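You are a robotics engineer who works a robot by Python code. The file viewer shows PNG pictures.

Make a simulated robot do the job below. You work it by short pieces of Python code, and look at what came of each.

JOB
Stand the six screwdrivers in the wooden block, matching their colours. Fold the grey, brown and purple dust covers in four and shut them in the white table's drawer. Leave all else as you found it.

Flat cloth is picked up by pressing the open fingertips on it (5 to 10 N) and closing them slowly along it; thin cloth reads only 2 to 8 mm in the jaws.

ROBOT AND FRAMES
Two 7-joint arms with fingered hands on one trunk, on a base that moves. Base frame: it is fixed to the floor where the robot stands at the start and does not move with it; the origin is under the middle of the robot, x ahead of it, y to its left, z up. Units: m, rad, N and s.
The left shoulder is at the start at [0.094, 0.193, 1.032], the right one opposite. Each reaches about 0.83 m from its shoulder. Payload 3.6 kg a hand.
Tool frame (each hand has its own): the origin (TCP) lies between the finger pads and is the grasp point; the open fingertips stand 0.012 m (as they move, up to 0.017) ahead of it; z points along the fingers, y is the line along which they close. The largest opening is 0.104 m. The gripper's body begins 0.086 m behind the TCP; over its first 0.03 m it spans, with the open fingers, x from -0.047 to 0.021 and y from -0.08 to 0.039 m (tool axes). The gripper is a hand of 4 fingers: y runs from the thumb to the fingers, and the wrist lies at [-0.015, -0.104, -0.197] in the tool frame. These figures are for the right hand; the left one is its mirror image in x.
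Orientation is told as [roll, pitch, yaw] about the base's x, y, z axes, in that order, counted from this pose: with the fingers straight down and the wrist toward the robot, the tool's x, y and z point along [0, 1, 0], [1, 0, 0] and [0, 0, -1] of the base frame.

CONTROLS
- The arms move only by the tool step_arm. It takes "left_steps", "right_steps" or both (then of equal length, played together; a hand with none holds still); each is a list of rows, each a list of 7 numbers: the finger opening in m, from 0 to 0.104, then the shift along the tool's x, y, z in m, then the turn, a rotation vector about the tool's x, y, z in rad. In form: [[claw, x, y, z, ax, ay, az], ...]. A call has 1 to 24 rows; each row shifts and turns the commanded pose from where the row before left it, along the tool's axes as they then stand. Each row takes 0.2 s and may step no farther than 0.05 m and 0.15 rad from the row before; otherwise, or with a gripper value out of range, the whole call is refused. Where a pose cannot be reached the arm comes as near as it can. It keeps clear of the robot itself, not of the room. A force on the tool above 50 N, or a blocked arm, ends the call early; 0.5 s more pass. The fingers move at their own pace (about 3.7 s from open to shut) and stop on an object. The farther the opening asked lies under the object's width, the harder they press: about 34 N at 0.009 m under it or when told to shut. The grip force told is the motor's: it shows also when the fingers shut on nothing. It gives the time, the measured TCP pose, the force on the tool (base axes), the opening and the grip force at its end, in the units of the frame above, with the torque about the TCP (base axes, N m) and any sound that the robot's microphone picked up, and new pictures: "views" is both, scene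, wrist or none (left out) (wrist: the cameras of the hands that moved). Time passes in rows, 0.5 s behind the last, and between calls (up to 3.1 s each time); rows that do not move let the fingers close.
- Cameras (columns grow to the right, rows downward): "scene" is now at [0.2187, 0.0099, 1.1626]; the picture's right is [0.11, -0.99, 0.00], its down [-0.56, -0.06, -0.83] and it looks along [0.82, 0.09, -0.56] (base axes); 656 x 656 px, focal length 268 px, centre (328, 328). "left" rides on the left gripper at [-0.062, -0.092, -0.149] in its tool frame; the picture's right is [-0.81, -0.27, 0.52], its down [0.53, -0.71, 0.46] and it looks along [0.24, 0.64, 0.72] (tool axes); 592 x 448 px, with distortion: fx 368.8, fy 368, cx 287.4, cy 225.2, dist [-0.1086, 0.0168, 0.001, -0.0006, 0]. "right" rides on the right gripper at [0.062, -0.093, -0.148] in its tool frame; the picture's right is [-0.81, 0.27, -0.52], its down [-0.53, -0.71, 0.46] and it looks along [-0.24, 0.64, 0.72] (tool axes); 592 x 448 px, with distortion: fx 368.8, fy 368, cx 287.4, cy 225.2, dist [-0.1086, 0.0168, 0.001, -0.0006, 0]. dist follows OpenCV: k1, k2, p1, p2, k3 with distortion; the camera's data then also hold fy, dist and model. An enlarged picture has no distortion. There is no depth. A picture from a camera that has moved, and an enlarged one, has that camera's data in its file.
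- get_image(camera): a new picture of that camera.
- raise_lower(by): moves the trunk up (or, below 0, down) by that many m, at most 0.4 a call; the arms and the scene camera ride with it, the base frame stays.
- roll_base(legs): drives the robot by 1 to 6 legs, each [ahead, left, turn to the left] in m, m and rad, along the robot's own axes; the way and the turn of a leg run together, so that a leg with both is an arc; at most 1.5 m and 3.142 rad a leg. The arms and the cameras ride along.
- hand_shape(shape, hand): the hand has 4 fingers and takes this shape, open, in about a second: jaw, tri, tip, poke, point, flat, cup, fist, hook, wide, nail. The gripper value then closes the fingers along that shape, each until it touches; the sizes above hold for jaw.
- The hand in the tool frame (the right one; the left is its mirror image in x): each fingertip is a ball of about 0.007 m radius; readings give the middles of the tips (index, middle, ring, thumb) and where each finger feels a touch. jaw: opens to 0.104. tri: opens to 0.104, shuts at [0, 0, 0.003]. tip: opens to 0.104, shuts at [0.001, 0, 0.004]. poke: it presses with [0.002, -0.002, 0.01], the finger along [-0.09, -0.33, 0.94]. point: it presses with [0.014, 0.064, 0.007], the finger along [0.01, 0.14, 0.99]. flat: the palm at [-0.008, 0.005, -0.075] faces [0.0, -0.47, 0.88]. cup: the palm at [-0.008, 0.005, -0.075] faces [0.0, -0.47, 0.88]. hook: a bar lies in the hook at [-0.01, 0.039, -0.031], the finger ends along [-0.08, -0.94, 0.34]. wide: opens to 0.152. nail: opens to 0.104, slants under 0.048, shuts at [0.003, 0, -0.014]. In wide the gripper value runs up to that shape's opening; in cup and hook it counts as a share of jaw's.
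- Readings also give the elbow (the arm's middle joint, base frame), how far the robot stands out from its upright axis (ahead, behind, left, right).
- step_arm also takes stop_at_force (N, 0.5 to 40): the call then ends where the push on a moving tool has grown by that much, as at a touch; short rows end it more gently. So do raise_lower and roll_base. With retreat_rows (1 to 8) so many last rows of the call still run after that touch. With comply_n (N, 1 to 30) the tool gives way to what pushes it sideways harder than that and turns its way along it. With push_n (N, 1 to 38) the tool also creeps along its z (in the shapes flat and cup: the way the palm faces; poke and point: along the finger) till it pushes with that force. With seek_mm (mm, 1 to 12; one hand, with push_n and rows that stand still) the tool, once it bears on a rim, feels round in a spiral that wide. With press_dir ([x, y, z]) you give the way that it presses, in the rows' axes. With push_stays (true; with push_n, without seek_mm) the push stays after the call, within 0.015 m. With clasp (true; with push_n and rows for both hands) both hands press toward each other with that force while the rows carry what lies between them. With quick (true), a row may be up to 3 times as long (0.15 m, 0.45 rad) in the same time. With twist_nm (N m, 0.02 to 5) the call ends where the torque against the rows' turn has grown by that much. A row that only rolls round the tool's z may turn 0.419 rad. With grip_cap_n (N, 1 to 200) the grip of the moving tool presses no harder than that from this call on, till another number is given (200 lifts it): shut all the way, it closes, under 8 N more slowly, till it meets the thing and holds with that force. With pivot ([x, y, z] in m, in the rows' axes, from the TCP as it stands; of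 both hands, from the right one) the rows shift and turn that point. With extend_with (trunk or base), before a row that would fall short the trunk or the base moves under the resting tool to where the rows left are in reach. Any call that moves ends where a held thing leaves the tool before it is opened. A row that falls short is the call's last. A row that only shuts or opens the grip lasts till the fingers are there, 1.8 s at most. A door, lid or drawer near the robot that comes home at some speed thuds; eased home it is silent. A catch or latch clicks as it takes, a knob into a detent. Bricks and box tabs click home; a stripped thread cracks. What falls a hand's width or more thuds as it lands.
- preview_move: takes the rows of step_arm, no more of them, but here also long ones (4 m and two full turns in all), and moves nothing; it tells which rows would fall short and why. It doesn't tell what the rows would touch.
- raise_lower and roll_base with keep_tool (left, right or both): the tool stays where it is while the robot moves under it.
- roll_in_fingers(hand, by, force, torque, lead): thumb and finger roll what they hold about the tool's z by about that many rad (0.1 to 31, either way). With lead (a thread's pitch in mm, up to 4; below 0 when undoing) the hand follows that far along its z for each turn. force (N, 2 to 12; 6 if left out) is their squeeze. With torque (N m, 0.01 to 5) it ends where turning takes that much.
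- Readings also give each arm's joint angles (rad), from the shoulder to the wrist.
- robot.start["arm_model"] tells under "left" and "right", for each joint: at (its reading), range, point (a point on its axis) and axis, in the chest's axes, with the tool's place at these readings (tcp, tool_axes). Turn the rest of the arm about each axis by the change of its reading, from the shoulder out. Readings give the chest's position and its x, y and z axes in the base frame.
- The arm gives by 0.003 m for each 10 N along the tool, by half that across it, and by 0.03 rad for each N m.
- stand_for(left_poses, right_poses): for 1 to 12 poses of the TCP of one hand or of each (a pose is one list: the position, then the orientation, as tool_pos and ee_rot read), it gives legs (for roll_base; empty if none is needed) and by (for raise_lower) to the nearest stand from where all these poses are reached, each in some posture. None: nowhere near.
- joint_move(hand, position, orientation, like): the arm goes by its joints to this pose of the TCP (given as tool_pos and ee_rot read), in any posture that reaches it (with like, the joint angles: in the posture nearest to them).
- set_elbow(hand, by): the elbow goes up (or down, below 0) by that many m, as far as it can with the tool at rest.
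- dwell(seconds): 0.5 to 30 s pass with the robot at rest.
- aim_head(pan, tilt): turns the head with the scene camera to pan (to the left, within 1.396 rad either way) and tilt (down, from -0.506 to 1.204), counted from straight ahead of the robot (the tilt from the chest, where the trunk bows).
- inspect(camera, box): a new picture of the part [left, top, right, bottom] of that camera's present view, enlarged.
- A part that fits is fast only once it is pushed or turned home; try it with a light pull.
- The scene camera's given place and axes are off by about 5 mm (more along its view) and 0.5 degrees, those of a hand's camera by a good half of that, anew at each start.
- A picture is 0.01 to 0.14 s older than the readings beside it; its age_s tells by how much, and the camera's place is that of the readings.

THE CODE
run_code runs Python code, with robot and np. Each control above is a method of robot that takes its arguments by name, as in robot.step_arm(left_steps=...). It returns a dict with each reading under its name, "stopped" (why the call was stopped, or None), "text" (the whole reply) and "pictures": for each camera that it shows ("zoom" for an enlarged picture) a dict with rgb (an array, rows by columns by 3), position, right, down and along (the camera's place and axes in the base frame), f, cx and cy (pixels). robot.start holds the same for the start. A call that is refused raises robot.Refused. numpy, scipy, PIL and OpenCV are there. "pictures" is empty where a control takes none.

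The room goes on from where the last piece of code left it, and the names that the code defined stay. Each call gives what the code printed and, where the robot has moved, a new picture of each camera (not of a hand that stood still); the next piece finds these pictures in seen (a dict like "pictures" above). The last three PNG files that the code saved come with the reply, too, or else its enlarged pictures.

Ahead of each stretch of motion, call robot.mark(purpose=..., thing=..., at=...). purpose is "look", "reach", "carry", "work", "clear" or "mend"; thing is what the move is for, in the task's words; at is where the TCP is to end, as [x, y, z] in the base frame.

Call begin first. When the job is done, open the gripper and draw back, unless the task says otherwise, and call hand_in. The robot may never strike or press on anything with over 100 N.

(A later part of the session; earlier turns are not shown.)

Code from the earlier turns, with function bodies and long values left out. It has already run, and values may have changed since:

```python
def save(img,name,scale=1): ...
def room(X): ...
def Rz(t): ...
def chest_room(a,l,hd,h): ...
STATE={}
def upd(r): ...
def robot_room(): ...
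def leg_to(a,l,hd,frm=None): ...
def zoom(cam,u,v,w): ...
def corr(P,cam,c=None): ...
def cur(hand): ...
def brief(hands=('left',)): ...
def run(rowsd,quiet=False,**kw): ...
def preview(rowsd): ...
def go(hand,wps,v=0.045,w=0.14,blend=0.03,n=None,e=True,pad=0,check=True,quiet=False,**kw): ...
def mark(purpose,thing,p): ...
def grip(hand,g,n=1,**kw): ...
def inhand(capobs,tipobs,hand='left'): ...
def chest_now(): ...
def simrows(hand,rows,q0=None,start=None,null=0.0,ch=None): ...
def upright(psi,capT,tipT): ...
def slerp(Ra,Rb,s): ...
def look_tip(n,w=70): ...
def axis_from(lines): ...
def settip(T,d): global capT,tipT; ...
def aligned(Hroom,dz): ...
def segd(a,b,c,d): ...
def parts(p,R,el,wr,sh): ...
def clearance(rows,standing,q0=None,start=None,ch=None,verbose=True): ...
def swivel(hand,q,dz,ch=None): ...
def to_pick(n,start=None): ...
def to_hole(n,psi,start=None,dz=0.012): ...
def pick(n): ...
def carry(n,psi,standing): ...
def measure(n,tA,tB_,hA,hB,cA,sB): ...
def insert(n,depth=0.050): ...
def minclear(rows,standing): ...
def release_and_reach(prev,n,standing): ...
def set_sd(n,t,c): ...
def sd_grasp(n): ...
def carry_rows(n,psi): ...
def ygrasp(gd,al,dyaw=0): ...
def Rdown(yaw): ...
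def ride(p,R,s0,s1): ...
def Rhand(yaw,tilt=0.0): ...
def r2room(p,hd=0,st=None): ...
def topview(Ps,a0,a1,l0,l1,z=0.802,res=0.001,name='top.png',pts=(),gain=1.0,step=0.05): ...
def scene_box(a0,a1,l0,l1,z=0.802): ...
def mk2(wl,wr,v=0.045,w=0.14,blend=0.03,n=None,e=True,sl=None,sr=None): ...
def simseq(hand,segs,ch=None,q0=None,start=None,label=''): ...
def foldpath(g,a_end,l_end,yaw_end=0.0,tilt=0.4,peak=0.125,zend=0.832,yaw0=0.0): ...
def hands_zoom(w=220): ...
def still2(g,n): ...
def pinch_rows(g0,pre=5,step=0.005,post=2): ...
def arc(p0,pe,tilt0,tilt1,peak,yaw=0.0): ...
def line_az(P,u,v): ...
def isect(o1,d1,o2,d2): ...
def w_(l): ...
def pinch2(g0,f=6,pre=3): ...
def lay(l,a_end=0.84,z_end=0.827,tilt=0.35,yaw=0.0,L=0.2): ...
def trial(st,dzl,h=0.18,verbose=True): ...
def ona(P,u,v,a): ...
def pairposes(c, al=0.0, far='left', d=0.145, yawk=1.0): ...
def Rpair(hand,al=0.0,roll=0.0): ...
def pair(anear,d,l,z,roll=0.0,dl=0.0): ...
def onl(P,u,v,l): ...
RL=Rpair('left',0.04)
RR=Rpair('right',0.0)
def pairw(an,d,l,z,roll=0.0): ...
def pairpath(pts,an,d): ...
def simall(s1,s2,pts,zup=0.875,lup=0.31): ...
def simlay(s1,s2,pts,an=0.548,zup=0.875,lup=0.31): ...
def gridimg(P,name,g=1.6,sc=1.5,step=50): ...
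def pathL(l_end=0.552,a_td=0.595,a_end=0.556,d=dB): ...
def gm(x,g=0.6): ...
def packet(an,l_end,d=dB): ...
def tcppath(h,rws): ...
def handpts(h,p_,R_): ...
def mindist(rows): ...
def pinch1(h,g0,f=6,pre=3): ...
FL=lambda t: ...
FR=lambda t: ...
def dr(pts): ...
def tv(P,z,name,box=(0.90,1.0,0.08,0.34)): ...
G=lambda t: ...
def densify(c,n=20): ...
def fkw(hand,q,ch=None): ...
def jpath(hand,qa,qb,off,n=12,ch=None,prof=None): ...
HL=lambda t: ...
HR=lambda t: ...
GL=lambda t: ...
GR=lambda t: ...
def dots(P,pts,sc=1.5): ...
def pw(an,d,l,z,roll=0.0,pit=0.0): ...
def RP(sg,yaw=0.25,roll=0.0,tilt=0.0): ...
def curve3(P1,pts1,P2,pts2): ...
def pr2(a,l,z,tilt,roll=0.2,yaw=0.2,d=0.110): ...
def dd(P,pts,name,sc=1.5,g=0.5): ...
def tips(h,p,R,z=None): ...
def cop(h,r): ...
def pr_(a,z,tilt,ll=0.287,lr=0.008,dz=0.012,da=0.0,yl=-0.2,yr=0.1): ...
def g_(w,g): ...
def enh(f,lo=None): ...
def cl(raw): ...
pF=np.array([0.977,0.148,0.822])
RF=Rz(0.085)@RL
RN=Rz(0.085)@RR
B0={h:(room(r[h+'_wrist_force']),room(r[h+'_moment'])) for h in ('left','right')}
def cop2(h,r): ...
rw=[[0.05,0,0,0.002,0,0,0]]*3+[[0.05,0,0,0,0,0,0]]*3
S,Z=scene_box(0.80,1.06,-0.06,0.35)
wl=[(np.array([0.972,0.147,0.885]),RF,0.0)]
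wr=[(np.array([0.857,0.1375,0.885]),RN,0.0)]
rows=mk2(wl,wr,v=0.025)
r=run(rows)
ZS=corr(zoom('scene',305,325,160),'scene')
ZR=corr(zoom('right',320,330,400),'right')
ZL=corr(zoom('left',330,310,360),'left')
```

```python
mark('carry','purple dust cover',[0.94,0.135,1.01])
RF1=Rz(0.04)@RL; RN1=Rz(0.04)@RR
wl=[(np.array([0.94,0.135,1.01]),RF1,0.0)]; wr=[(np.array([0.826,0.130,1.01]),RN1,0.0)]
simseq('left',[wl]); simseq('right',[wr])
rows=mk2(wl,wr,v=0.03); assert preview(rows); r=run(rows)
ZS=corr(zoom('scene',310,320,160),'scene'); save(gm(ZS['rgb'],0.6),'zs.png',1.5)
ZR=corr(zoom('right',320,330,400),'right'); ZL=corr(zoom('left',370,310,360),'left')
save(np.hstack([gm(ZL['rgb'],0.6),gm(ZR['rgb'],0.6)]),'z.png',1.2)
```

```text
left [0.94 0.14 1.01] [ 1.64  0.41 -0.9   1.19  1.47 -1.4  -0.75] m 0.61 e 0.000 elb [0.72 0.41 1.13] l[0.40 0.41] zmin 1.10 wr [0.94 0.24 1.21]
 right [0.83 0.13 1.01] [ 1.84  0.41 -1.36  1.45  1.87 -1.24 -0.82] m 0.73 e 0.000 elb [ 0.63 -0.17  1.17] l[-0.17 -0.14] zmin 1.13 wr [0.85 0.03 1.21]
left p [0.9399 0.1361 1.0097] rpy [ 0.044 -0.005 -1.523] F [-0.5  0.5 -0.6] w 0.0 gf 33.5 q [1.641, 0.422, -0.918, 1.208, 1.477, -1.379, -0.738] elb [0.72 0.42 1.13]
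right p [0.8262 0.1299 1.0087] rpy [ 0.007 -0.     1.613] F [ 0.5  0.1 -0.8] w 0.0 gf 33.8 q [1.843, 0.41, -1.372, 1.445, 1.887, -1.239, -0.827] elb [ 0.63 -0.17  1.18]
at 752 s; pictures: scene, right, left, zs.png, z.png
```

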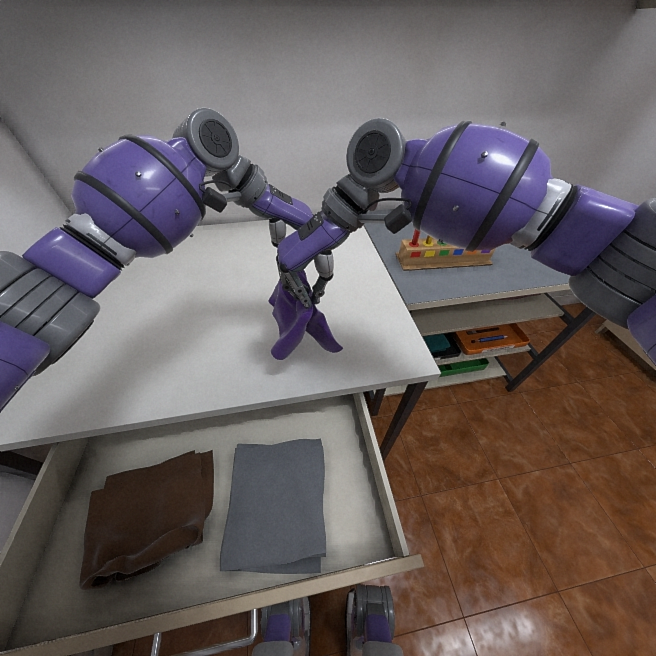

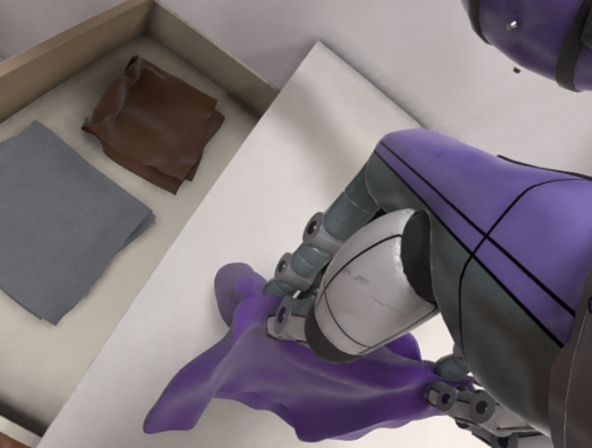

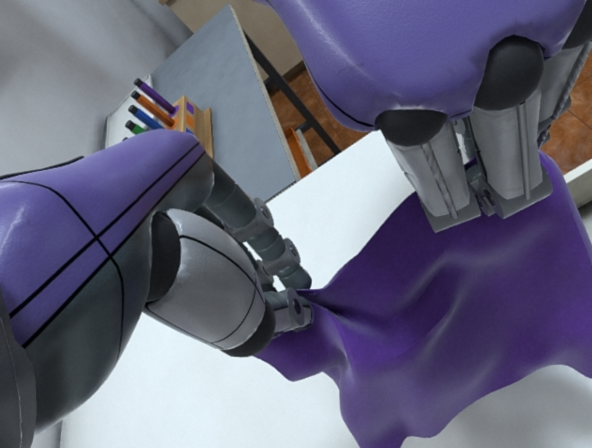

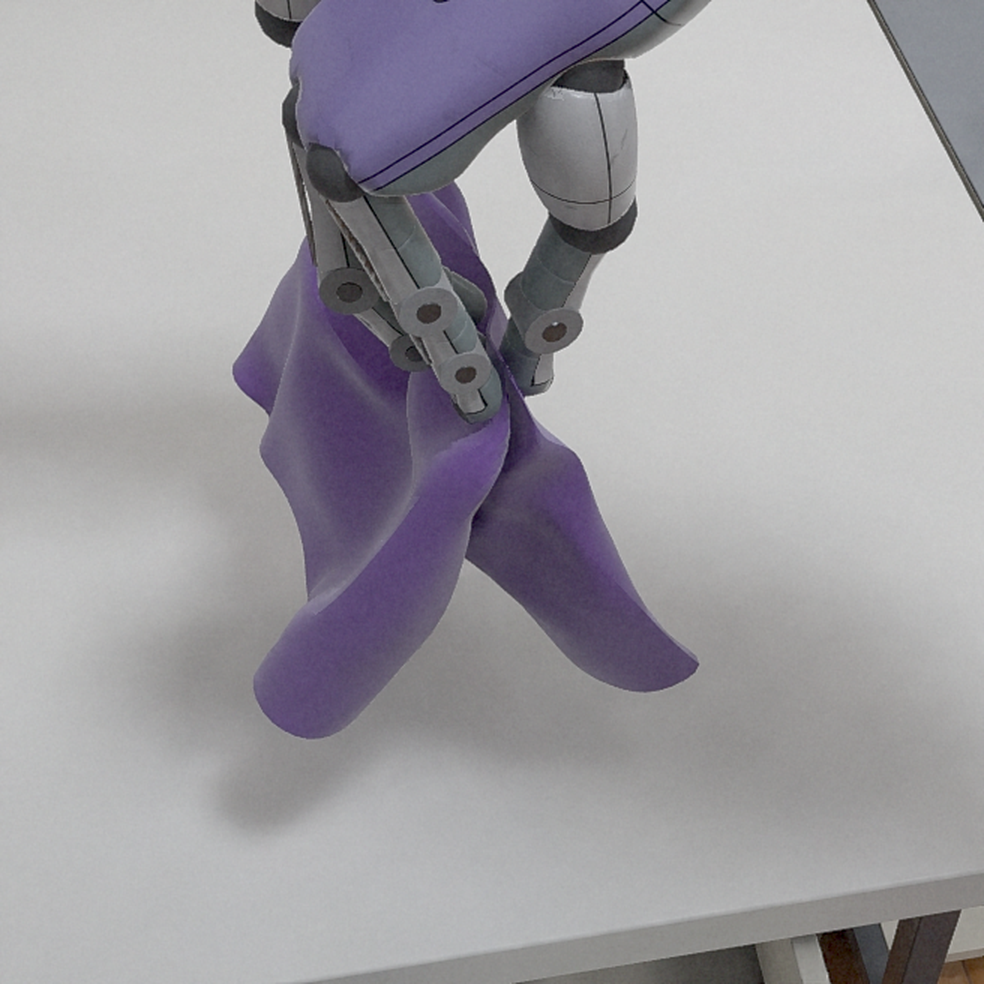

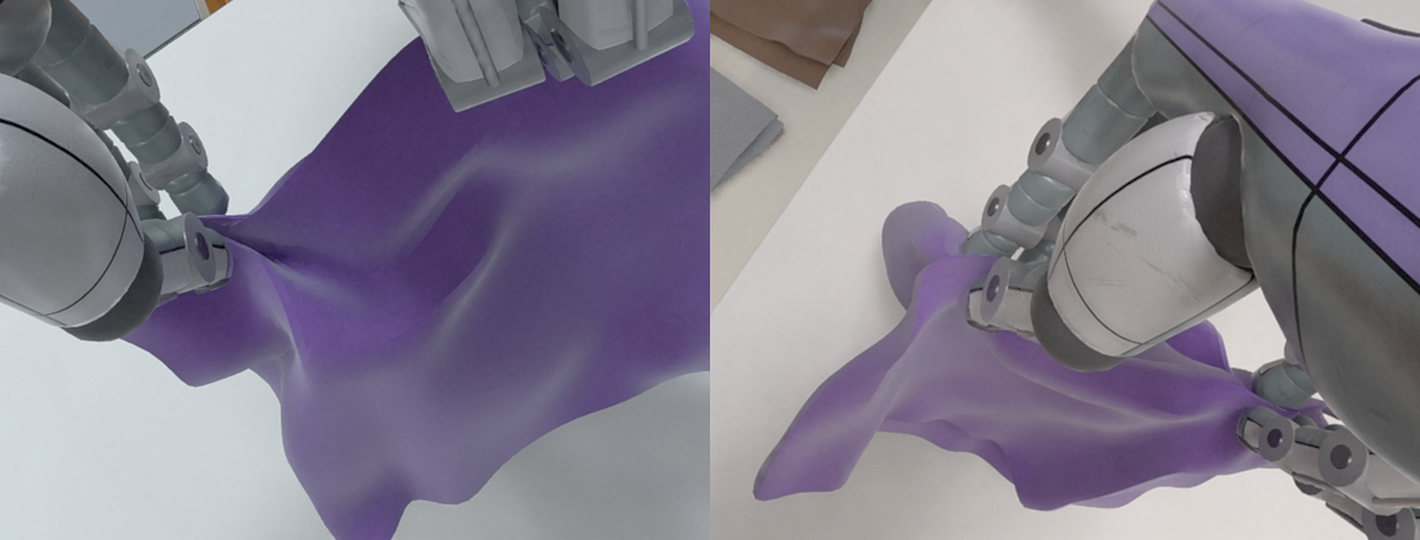

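```python
s0=robot_room(); d=0.114
def PW(an,l,z,roll=0.0):
    a,b=pw(an,d,l,z,roll); return (a[0],a[1],0.0),(b[0],b[1],0.0)
path=[(0.555,-0.06,0.97,0),(0.555,-0.055,0.85,-0.1),(0.555,0.04,0.828,-0.2),(0.555,0.13,0.80,-0.25),(0.555,0.21,0.775,-0.28),(0.555,0.28,0.74,-0.3)]
for B2 in ((0.157,0.168,-0.196),(0.13,0.12,-0.196),(0.10,0.12,-0.196),(0.12,0.14,-0.15)):
    ch=chest_room(*B2,0.18); print(B2)
    for k,h in enumerate(('left','right')):
        st=ride(*cur(h),s0,B2); W=[PW(*x)[k] for x in path]
        simseq(h,[W[:2],W[2:4],W[4:]],ch=ch,start=st)
```

```text
(0.157, 0.168, -0.196)
 left [ 0.67 -0.06  0.85] [ 1.38  0.13 -1.1   1.16  1.25 -0.97 -0.64] m 0.52 e 0.000 elb [0.51 0.31 1.04] l[0.30 0.39] zmin 1.04 wr [0.68 0.07 1.04]
 left [0.67 0.13 0.8 ] [ 1.08  0.61 -0.9   1.43  1.6  -0.9  -1.08] m 0.61 e 0.000 elb [0.46 0.47 1.01] l[0.34 0.47] zmin 1.01 wr [0.68 0.28 0.97]
 left [0.67 0.28 0.74] [ 0.89  0.75 -0.71  1.17  1.94 -1.05 -1.65] m 0.92 e 0.000 elb [0.42 0.52 1.  ] l[0.48 0.52] zmin 1.00 wr [0.68 0.44 0.9 ]
 right [ 0.56 -0.06  0.85] [ 1.55  0.89 -1.46  1.73  1.74 -1.08 -1.07] m 0.70 e 0.000 elb [ 0.33 -0.29  1.12] l[-0.30 -0.21] zmin 1.12 wr [ 0.57 -0.14  1.06]
 right [0.56 0.13 0.8 ] [ 1.55  0.36 -1.63  1.65  1.32 -1.04 -0.49] m 0.74 e 0.000 elb [ 0.43 -0.17  1.08] l[-0.28 -0.17] zmin 1.08 wr [0.57 0.08 1.02]
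 right [0.56 0.28 0.74] [ 1.44 -0.15 -1.7   1.13  1.22 -1.   -0.44] m 0.25 e 0.000 elb [ 0.44 -0.01  1.04] l[-0.14 -0.01] zmin 1.04 wr [0.57 0.24 0.96]
(0.13, 0.12, -0.196)
 left [ 0.67 -0.06  0.85] [ 1.37  0.23 -1.04  1.17  1.32 -1.01 -0.75] m 0.62 e 0.000 elb [0.49 0.29 1.04] l[0.28 0.34] zmin 1.04 wr [0.68 0.07 1.04]
 left [0.67 0.13 0.8 ] [ 1.08  0.64 -0.81  1.31  1.7  -1.   -1.25] m 0.70 e 0.000 elb [0.43 0.43 1.01] l[0.31 0.43] zmin 1.01 wr [0.68 0.28 0.97]
 left [0.67 0.28 0.74] [ 0.98  0.72 -0.66  0.91  1.96 -1.22 -1.8 ] m 0.79 e 0.000 elb [0.41 0.46 1.01] l[0.44 0.46] zmin 1.01 wr [0.68 0.44 0.9 ]
 right [ 0.56 -0.06  0.85] [ 1.59  0.73 -1.48  1.66  1.7  -1.07 -0.98] m 0.76 e 0.000 elb [ 0.34 -0.31  1.11] l[-0.33 -0.25] zmin 1.11 wr [ 0.57 -0.14  1.06]
 right [0.56 0.13 0.8 ] [ 1.58  0.19 -1.65  1.46  1.37 -1.03 -0.51] m 0.59 e 0.000 elb [ 0.43 -0.16  1.08] l[-0.30 -0.16] zmin 1.08 wr [0.57 0.08 1.02]
 right [0.56 0.28 0.74] [ 1.43 -0.4  -1.7   0.72  1.35 -0.97 -0.64] m 0.00 e 0.001 elb [0.41 0.02 1.06] l[-0.14 0.02] zmin 1.06 wr [0.57 0.24 0.96]
(0.1, 0.12, -0.196)
 left [ 0.67 -0.06  0.85] [ 1.42  0.16 -1.    0.97  1.38 -1.03 -0.89] m 0.56 e 0.000 elb [0.47 0.27 1.05] l[0.27 0.33] zmin 1.05 wr [0.68 0.07 1.04]
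 left [0.67 0.13 0.8 ] [ 1.14  0.56 -0.78  1.13  1.7  -1.07 -1.33] m 0.63 e 0.000 elb [0.42 0.4  1.01] l[0.29 0.40] zmin 1.01 wr [0.68 0.28 0.97]
 left [0.67 0.28 0.74] [ 1.12  0.6  -0.65  0.63  1.9  -1.31 -1.9 ] m 0.60 e 0.000 elb [0.41 0.42 1.02] l[0.41 0.43] zmin 1.01 wr [0.68 0.44 0.9 ]
 right [ 0.56 -0.06  0.85] [ 1.6   0.66 -1.47  1.51  1.74 -1.1  -1.05] m 0.76 e 0.000 elb [ 0.33 -0.29  1.11] l[-0.31 -0.25] zmin 1.11 wr [ 0.57 -0.14  1.06]
 right [0.56 0.13 0.8 ] [ 1.6   0.13 -1.63  1.3   1.45 -1.03 -0.63] m 0.53 e 0.000 elb [ 0.4  -0.15  1.09] l[-0.28 -0.15] zmin 1.09 wr [0.57 0.08 1.02]
 right [0.56 0.28 0.74] [ 1.43 -0.4  -1.65  0.44  1.44 -0.98 -0.85] m 0.00 e 0.088 elb [0.38 0.02 1.06] l[-0.12 0.02] zmin 1.06 wr [0.59 0.18 0.94]
(0.12, 0.14, -0.15)
 left [ 0.67 -0.06  0.85] [ 1.43  0.07 -1.05  0.96  1.35 -1.   -0.85] m 0.47 e 0.000 elb [0.48 0.28 1.05] l[0.28 0.37] zmin 1.05 wr [0.68 0.07 1.04]
 left [0.67 0.13 0.8 ] [ 1.15  0.51 -0.84  1.2   1.65 -1.03 -1.26] m 0.55 e 0.000 elb [0.43 0.42 1.01] l[0.30 0.42] zmin 1.01 wr [0.68 0.28 0.97]
 left [0.67 0.28 0.74] [ 1.07  0.6  -0.69  0.82  1.89 -1.23 -1.79] m 0.77 e 0.000 elb [0.41 0.45 1.01] l[0.43 0.46] zmin 1.01 wr [0.68 0.44 0.9 ]
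 right [ 0.56 -0.06  0.85] [ 1.57  0.81 -1.46  1.64  1.74 -1.08 -1.05] m 0.77 e 0.000 elb [ 0.33 -0.3   1.12] l[-0.31 -0.22] zmin 1.12 wr [ 0.57 -0.14  1.06]
 right [0.56 0.13 0.8 ] [ 1.58  0.29 -1.62  1.49  1.38 -1.03 -0.54] m 0.69 e 0.000 elb [ 0.42 -0.16  1.08] l[-0.28 -0.16] zmin 1.08 wr [0.57 0.08 1.02]
 right [0.56 0.28 0.74] [ 1.46 -0.27 -1.68  0.84  1.34 -0.98 -0.6 ] m 0.13 e 0.000 elb [0.41 0.01 1.06] l[-0.14 0.01] zmin 1.06 wr [0.57 0.24 0.96]
at 752 s; pictures: none, as the robot has not moved
```

```python
B2=(0.157,0.168,-0.196)
mark('carry','purple dust cover',ride(*cur('left'),s0,B2)[0])
r=upd(robot.roll_base(legs=[leg_to(*B2)])); print(r['stopped'],robot_room()); brief(['left','right'])
W=[PW(0.575,-0.035,0.995,0),PW(0.555,-0.065,0.93,-0.05),PW(0.555,-0.065,0.875,-0.1)]
wl=[w[0] for w in W]; wr=[w[1] for w in W]
rows=mk2(wl,wr,v=0.03); print(mindist(rows)); assert preview(rows)
mark('carry','purple dust cover',wl[-1][0]); r=run(rows)
ZS=corr(zoom('scene',350,400,220),'scene'); save(gm(ZS['rgb'],0.6),'zs.png',1.5)
```

```text
None [ 0.1613  0.1699 -0.201 ]
left p [0.7647 0.1119 1.0099] rpy [ 0.042 -0.005 -1.553] F [-0.2  0.7 -0.5] w 0.0 gf 34.2 q [1.641, 0.422, -0.916, 1.203, 1.482, -1.384, -0.747] elb [0.56 0.4  1.13]
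right p [0.6511 0.108  1.0085] rpy [0.007 0.    1.59 ] F [ 1.   0.2 -0.7] w 0.0 gf 34.4 q [1.843, 0.41, -1.372, 1.445, 1.887, -1.239, -0.827] elb [ 0.45 -0.18  1.18]
[0.084, 0.084, 0.084, 0.085, 0.085, 0.085, 0.085, 0.085, 0.085, 0.085, 0.085, 0.085]
left p [ 0.6682 -0.0652  0.8756] rpy [ 0.038 -0.101 -1.569] F [-0.3  0.7 -0.5] w 0.0 gf 34.2 q [1.405, 0.113, -1.093, 1.185, 1.23, -0.998, -0.578] elb [0.52 0.3  1.05]
right p [ 0.5549 -0.0651  0.8758] rpy [-0.002  0.1    1.575] F [ 0.4  0.1 -0.3] w 0.0 gf 34.0 q [1.573, 0.929, -1.429, 1.763, 1.768, -1.129, -1.08] elb [ 0.32 -0.3   1.13]
at 758 s; pictures: scene, right, left, zs.png
```

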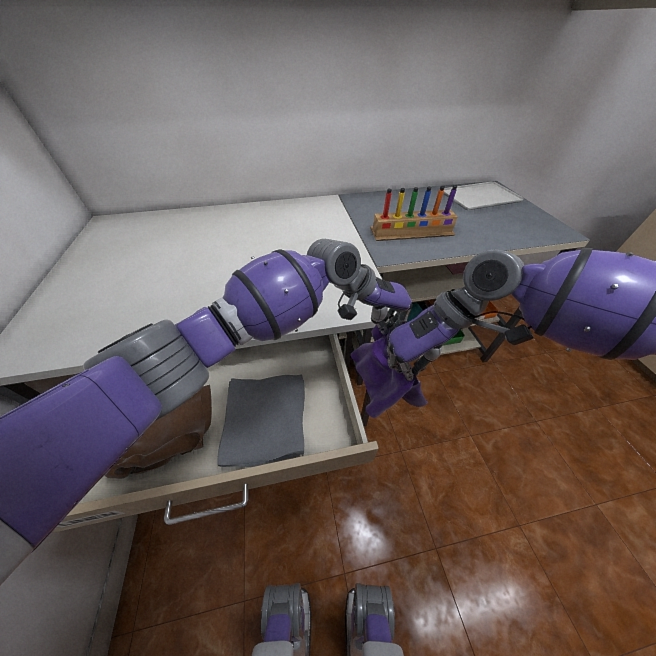

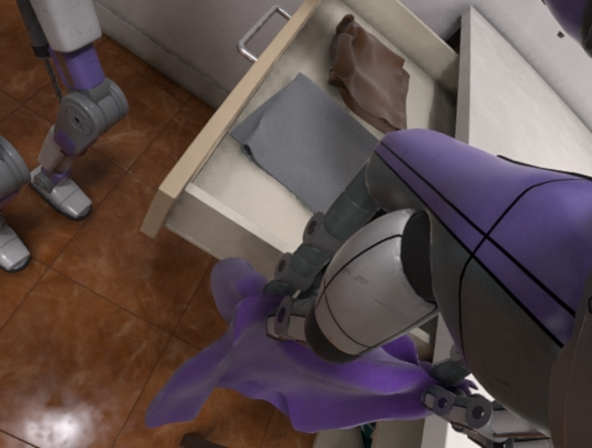

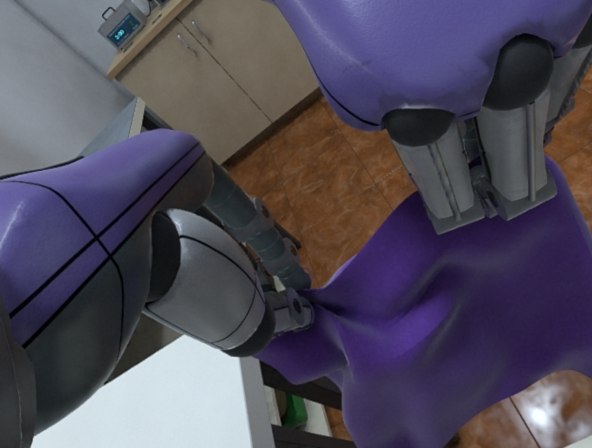

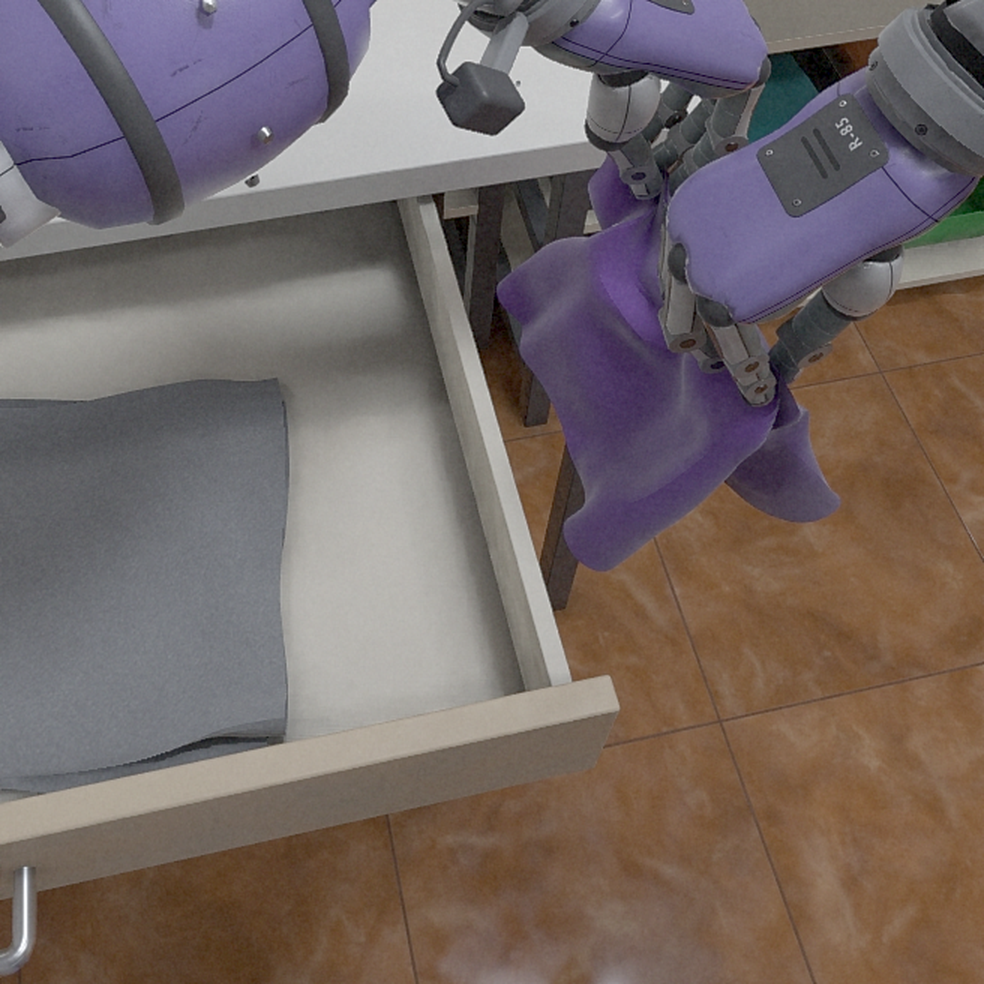

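```python
W=[PW(0.555,-0.025,0.845,-0.15),PW(0.555,0.045,0.825,-0.2),PW(0.555,0.15,0.795,-0.27)]
wl=[w[0] for w in W]; wr=[w[1] for w in W]
rows=mk2(wl,wr,v=0.02); assert preview(rows)
mark('carry','purple dust cover',wl[-1][0]); r=run(rows)
ZS=corr(zoom('scene',335,395,170),'scene'); save(gm(ZS['rgb'],0.6),'zs.png',1.5)
```

```text
left p [0.669  0.1501 0.7946] rpy [ 0.044 -0.267 -1.576] F [-0.3  0.7 -0.5] w 0.0 gf 34.0 q [1.025, 0.639, -0.869, 1.424, 1.649, -0.902, -1.164] elb [0.45 0.48 1.01]
right p [0.5556 0.1508 0.7954] rpy [0.003 0.267 1.571] F [ 0.8  0.1 -0.5] w 0.0 gf 34.2 q [1.515, 0.3, -1.618, 1.613, 1.276, -1.07, -0.463] elb [ 0.44 -0.15  1.07]
at 761 s; pictures: scene, right, left, zs.png
```

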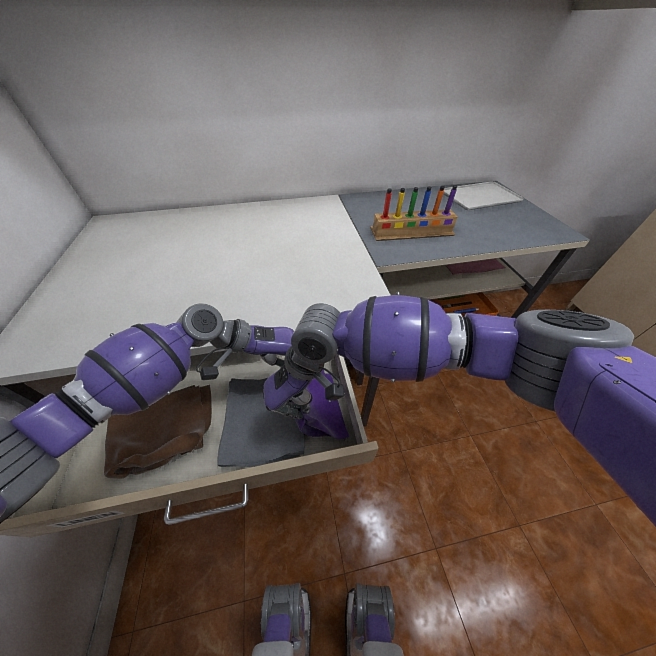

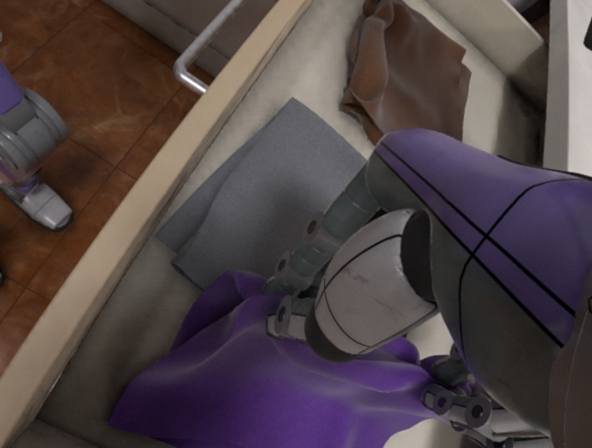

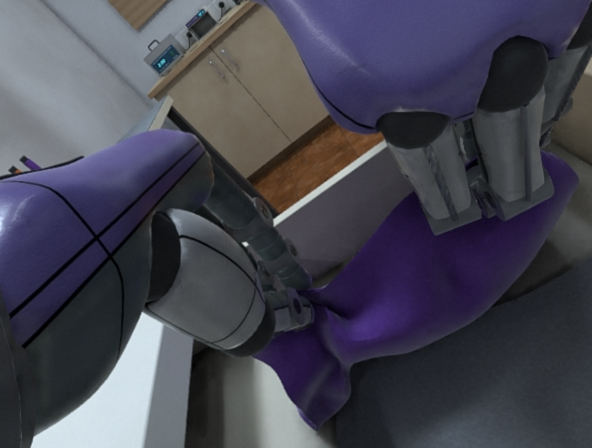

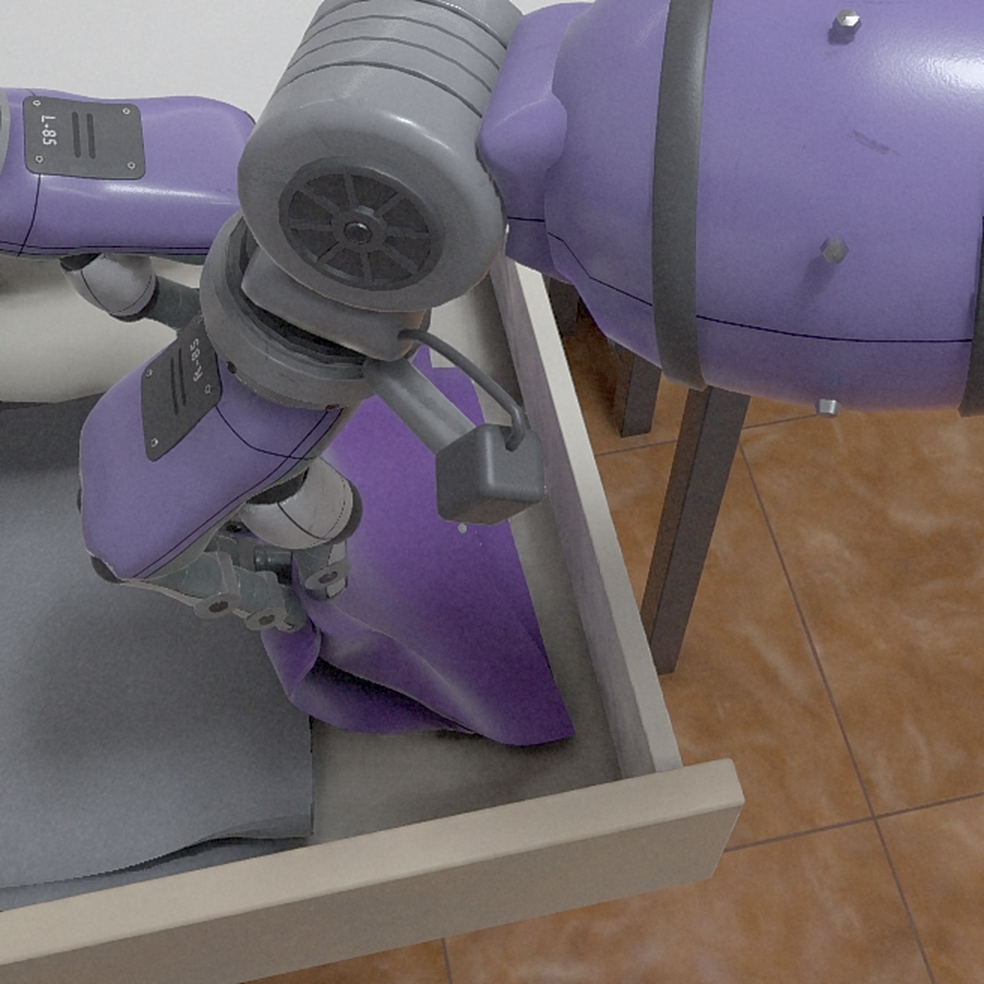

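```python
W=[PW(0.555,0.22,0.778,-0.3),PW(0.555,0.285,0.738,-0.33)]
wl=[w[0] for w in W]; wr=[w[1] for w in W]
simseq('right',[wr]); simseq('left',[wl])
rows=mk2(wl,wr,v=0.018); assert preview(rows)
mark('carry','purple dust cover',wl[-1][0]); r=run(rows)
ZS=corr(zoom('scene',285,410,150),'scene'); save(gm(ZS['rgb'],0.6),'zs.png',1.5)
```

```text
right [0.56 0.28 0.74] [ 1.41 -0.18 -1.69  1.1   1.19 -1.03 -0.44] m 0.22 e 0.000 elb [0.44 0.   1.04] l[-0.12 0.00] zmin 1.04 wr [0.57 0.25 0.96]
 left [0.67 0.28 0.74] [ 0.86  0.74 -0.69  1.13  1.97 -1.07 -1.7 ] m 0.89 e 0.000 elb [0.42 0.52 1.  ] l[0.49 0.52] zmin 1.00 wr [0.68 0.45 0.89]
left p [0.6692 0.2847 0.7379] rpy [ 0.042 -0.326 -1.565] F [-0.7  0.1 -0.4] w 0.0 gf 34.2 q [0.848, 0.733, -0.656, 1.143, 1.944, -1.075, -1.689] elb [0.42 0.52 1.  ]
right p [0.5553 0.2841 0.738 ] rpy [0.002 0.33  1.573] F [ 0.9  0.  -0.1] w 0.0 gf 33.6 q [1.379, -0.18, -1.648, 1.096, 1.15, -1.059, -0.459] elb [0.44 0.   1.04]
at 764 s; pictures: scene, right, left, zs.png
```

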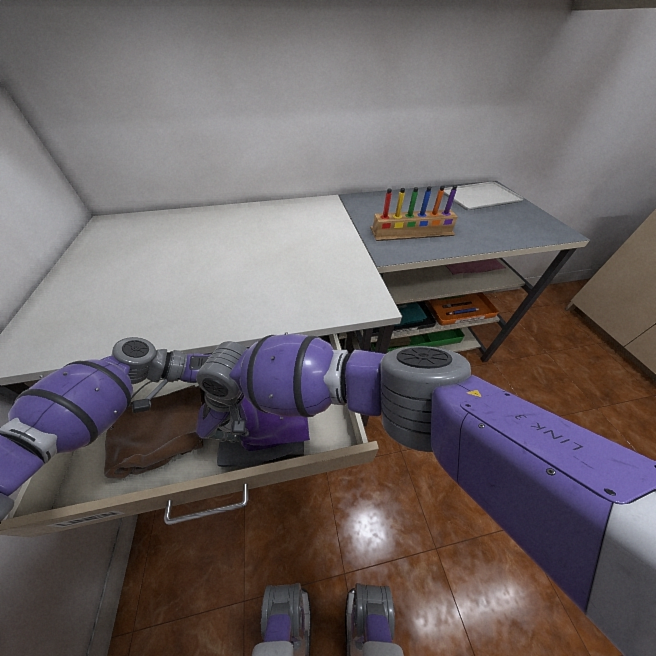

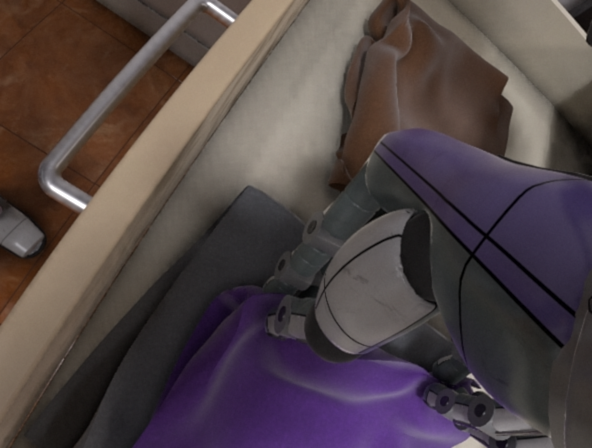

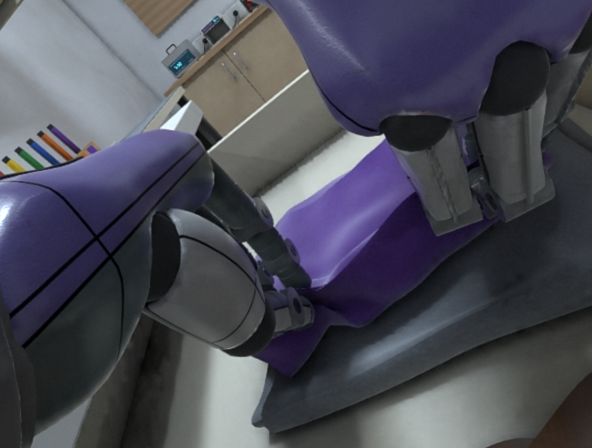

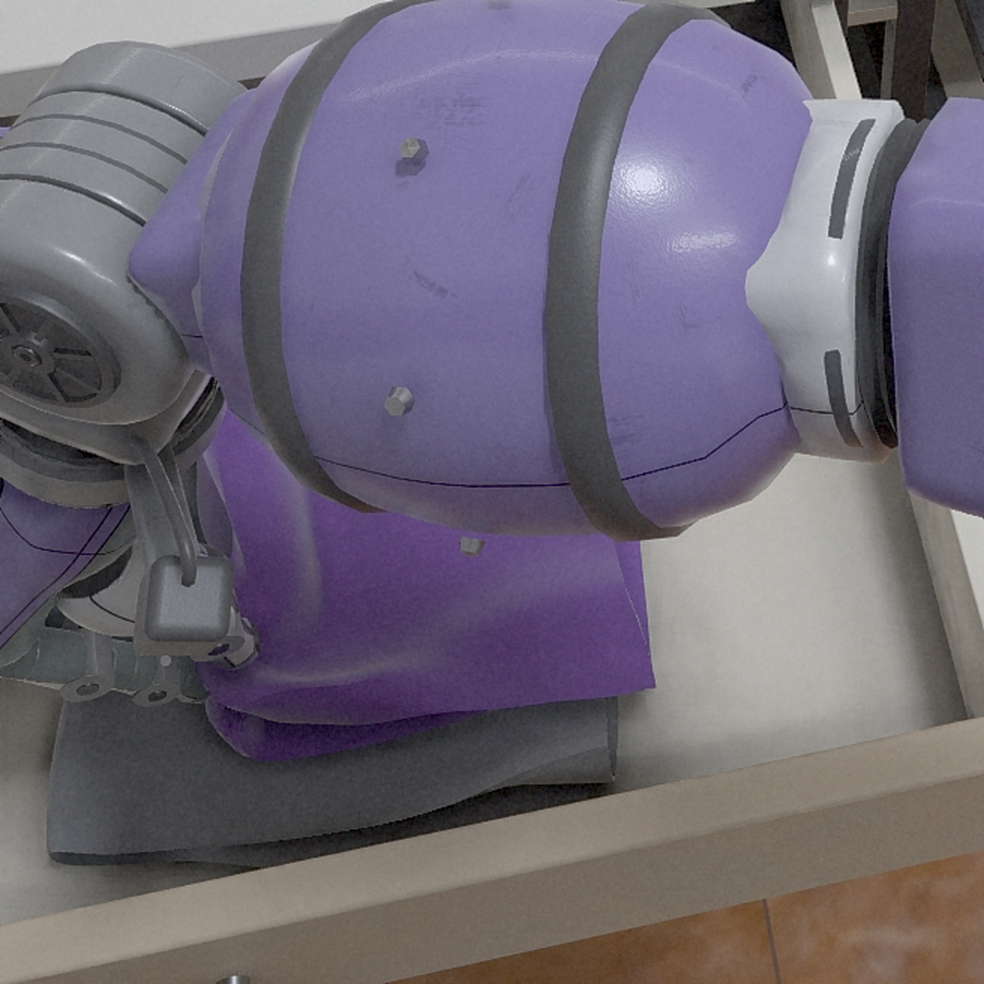

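```python
W=[PW(0.555,0.295,0.728,-0.33)]
rows=mk2([w[0] for w in W],[w[1] for w in W],v=0.012)
for h in rows: rows[h]+=[[0.03,0,0,0,0,0,0]]
mark('clear','purple dust cover',W[-1][0][0]); r=run(rows,quiet=True)
a,b=PW(0.555,0.305,0.79,-0.3)
wl=[(a[0],a[1],0.03),(np.array([0.63,0.47,0.90]),Rhand(-1.2,0.1),0.03)]
wr=[(b[0],b[1],0.03),(np.array([0.54,0.20,0.89]),Rhand(1.3,-0.05),0.03),(np.array([0.52,-0.02,0.93]),Rhand(1.0,0.1),0.03)]
simseq('right',[wr]); simseq('left',[wl])
rows=mk2(wl,wr,v=0.035,blend=0.02); print(mindist(rows)); assert preview(rows)
mark('clear','purple dust cover',wl[-1][0]); r=run(rows)
S,Z=scene_box(0.48,0.76,0.05,0.38,z=0.70); save(gm(Z['rgb'],0.6),'zs.png',1.6)
topview([S,Z],0.46,0.78,0.03,0.64,z=0.71,res=0.0005,name='t1.png',gain=1.8,step=0.05)
```

```text
right [ 0.52 -0.02  0.93] [ 1.29  1.15 -1.12  2.23  1.4  -0.84 -0.25] m 0.20 e 0.000 elb [ 0.25 -0.32  1.12] l[-0.32 0.01] zmin 1.04 wr [ 0.47 -0.13  1.12]
 left [0.63 0.47 0.9 ] [ 0.41  1.61 -0.44  1.71  2.38 -0.77 -1.38] m 0.49 e 0.000 elb [0.34 0.65 1.21] l[0.53 0.65] zmin 1.01 wr [0.6  0.59 1.09]
[0.087, 0.082, 0.101, 0.096, 0.109, 0.137, 0.167, 0.205, 0.248, 0.293, 0.341, 0.39, 0.424, 0.442]
left p [0.63   0.4709 0.8994] rpy [-0.007 -0.098 -1.204] F [ 0.2  0.6 -0.3] w 0.0312 gf 0.0 q [0.44, 1.593, -0.456, 1.698, 2.356, -0.796, -1.365] elb [0.34 0.65 1.21]
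right p [ 0.5221 -0.0205  0.93  ] rpy [-0.002 -0.103  1.002] F [ 0.2 -0.3 -0.4] w 0.03 gf 0.1 q [1.271, 1.143, -1.1, 2.22, 1.403, -0.852, -0.26] elb [ 0.25 -0.32  1.12]
at 769 s; pictures: scene, right, left, zs.png, t1.png
```

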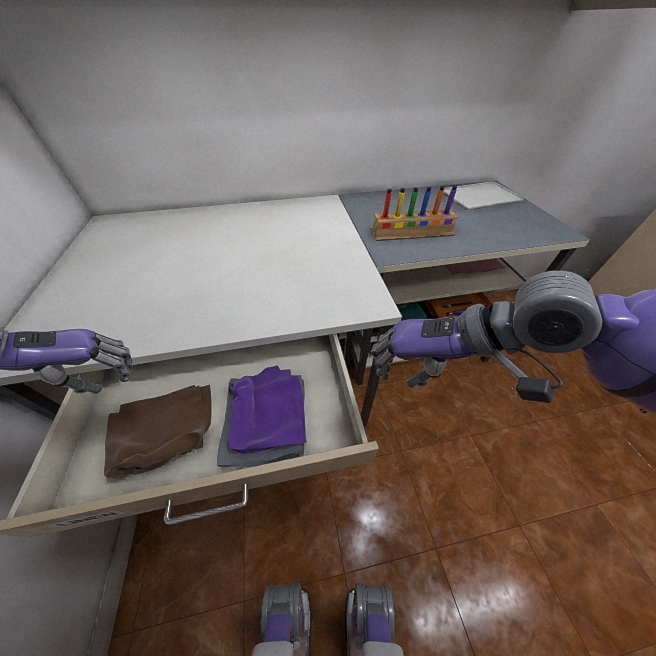

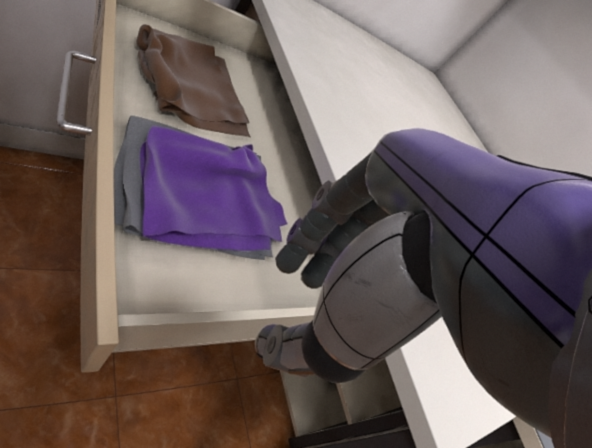

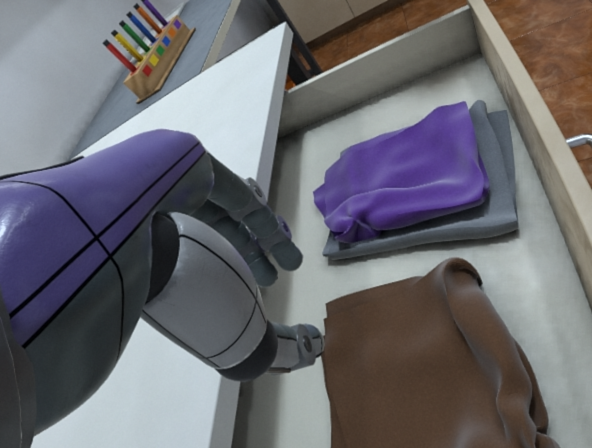

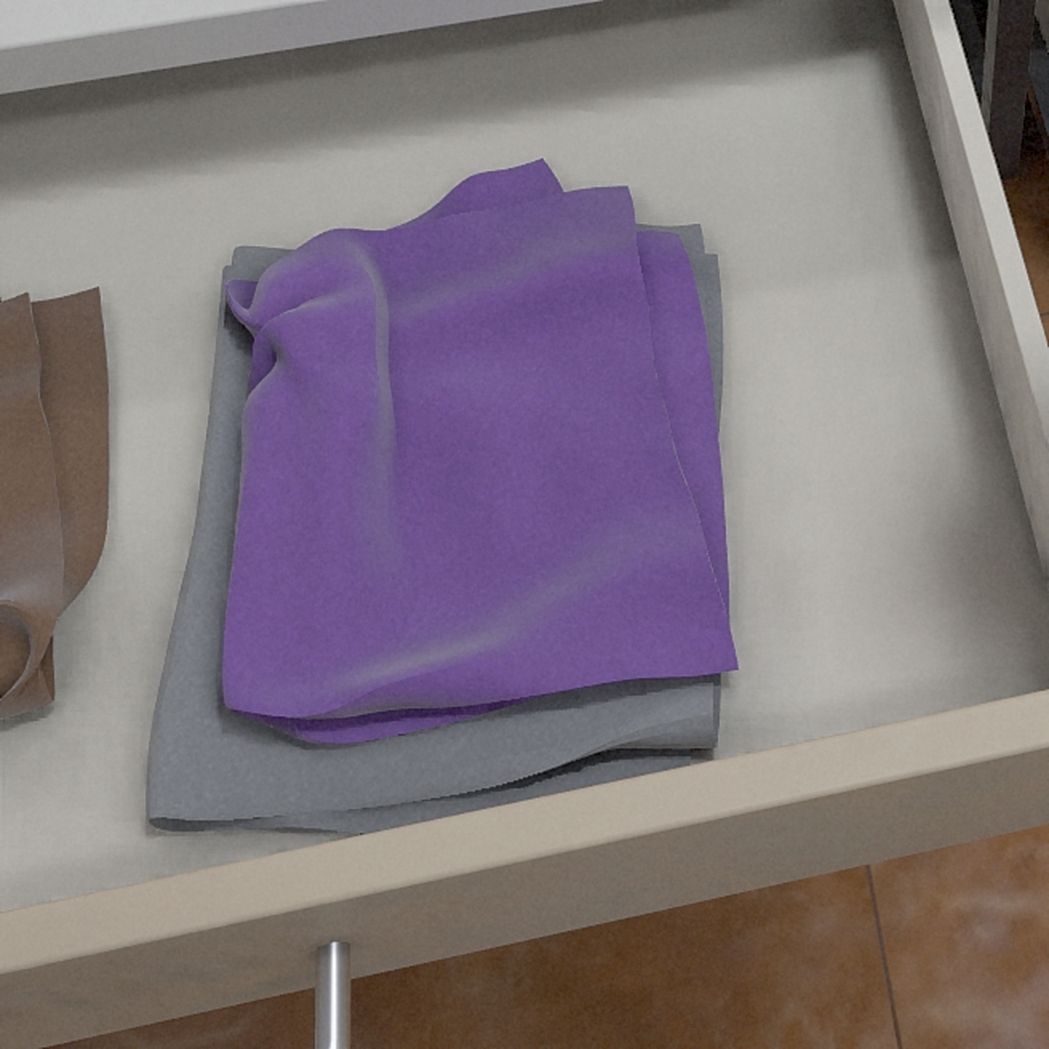

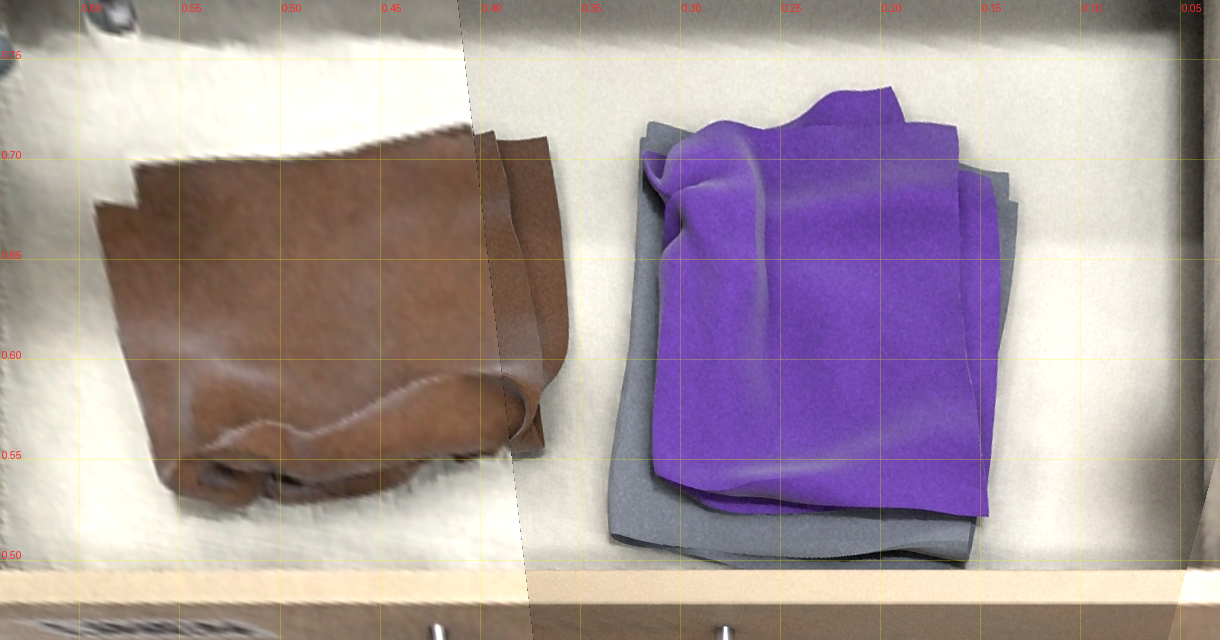

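```python
ZR=corr(zoom('right',215,195,200),'right'); ZL=corr(zoom('left',400,175,230),'left'); ZS=corr(zoom('scene',272,385,75),'scene')
save(gm(ZR['rgb'],0.55),'zr.png',2.0); save(gm(ZL['rgb'],0.55),'zl.png',2.0); save(gm(ZS['rgb'],0.55),'zs.png',1.5)
```

```text
at 769 s; pictures: zr.png, zl.png, zs.png
```

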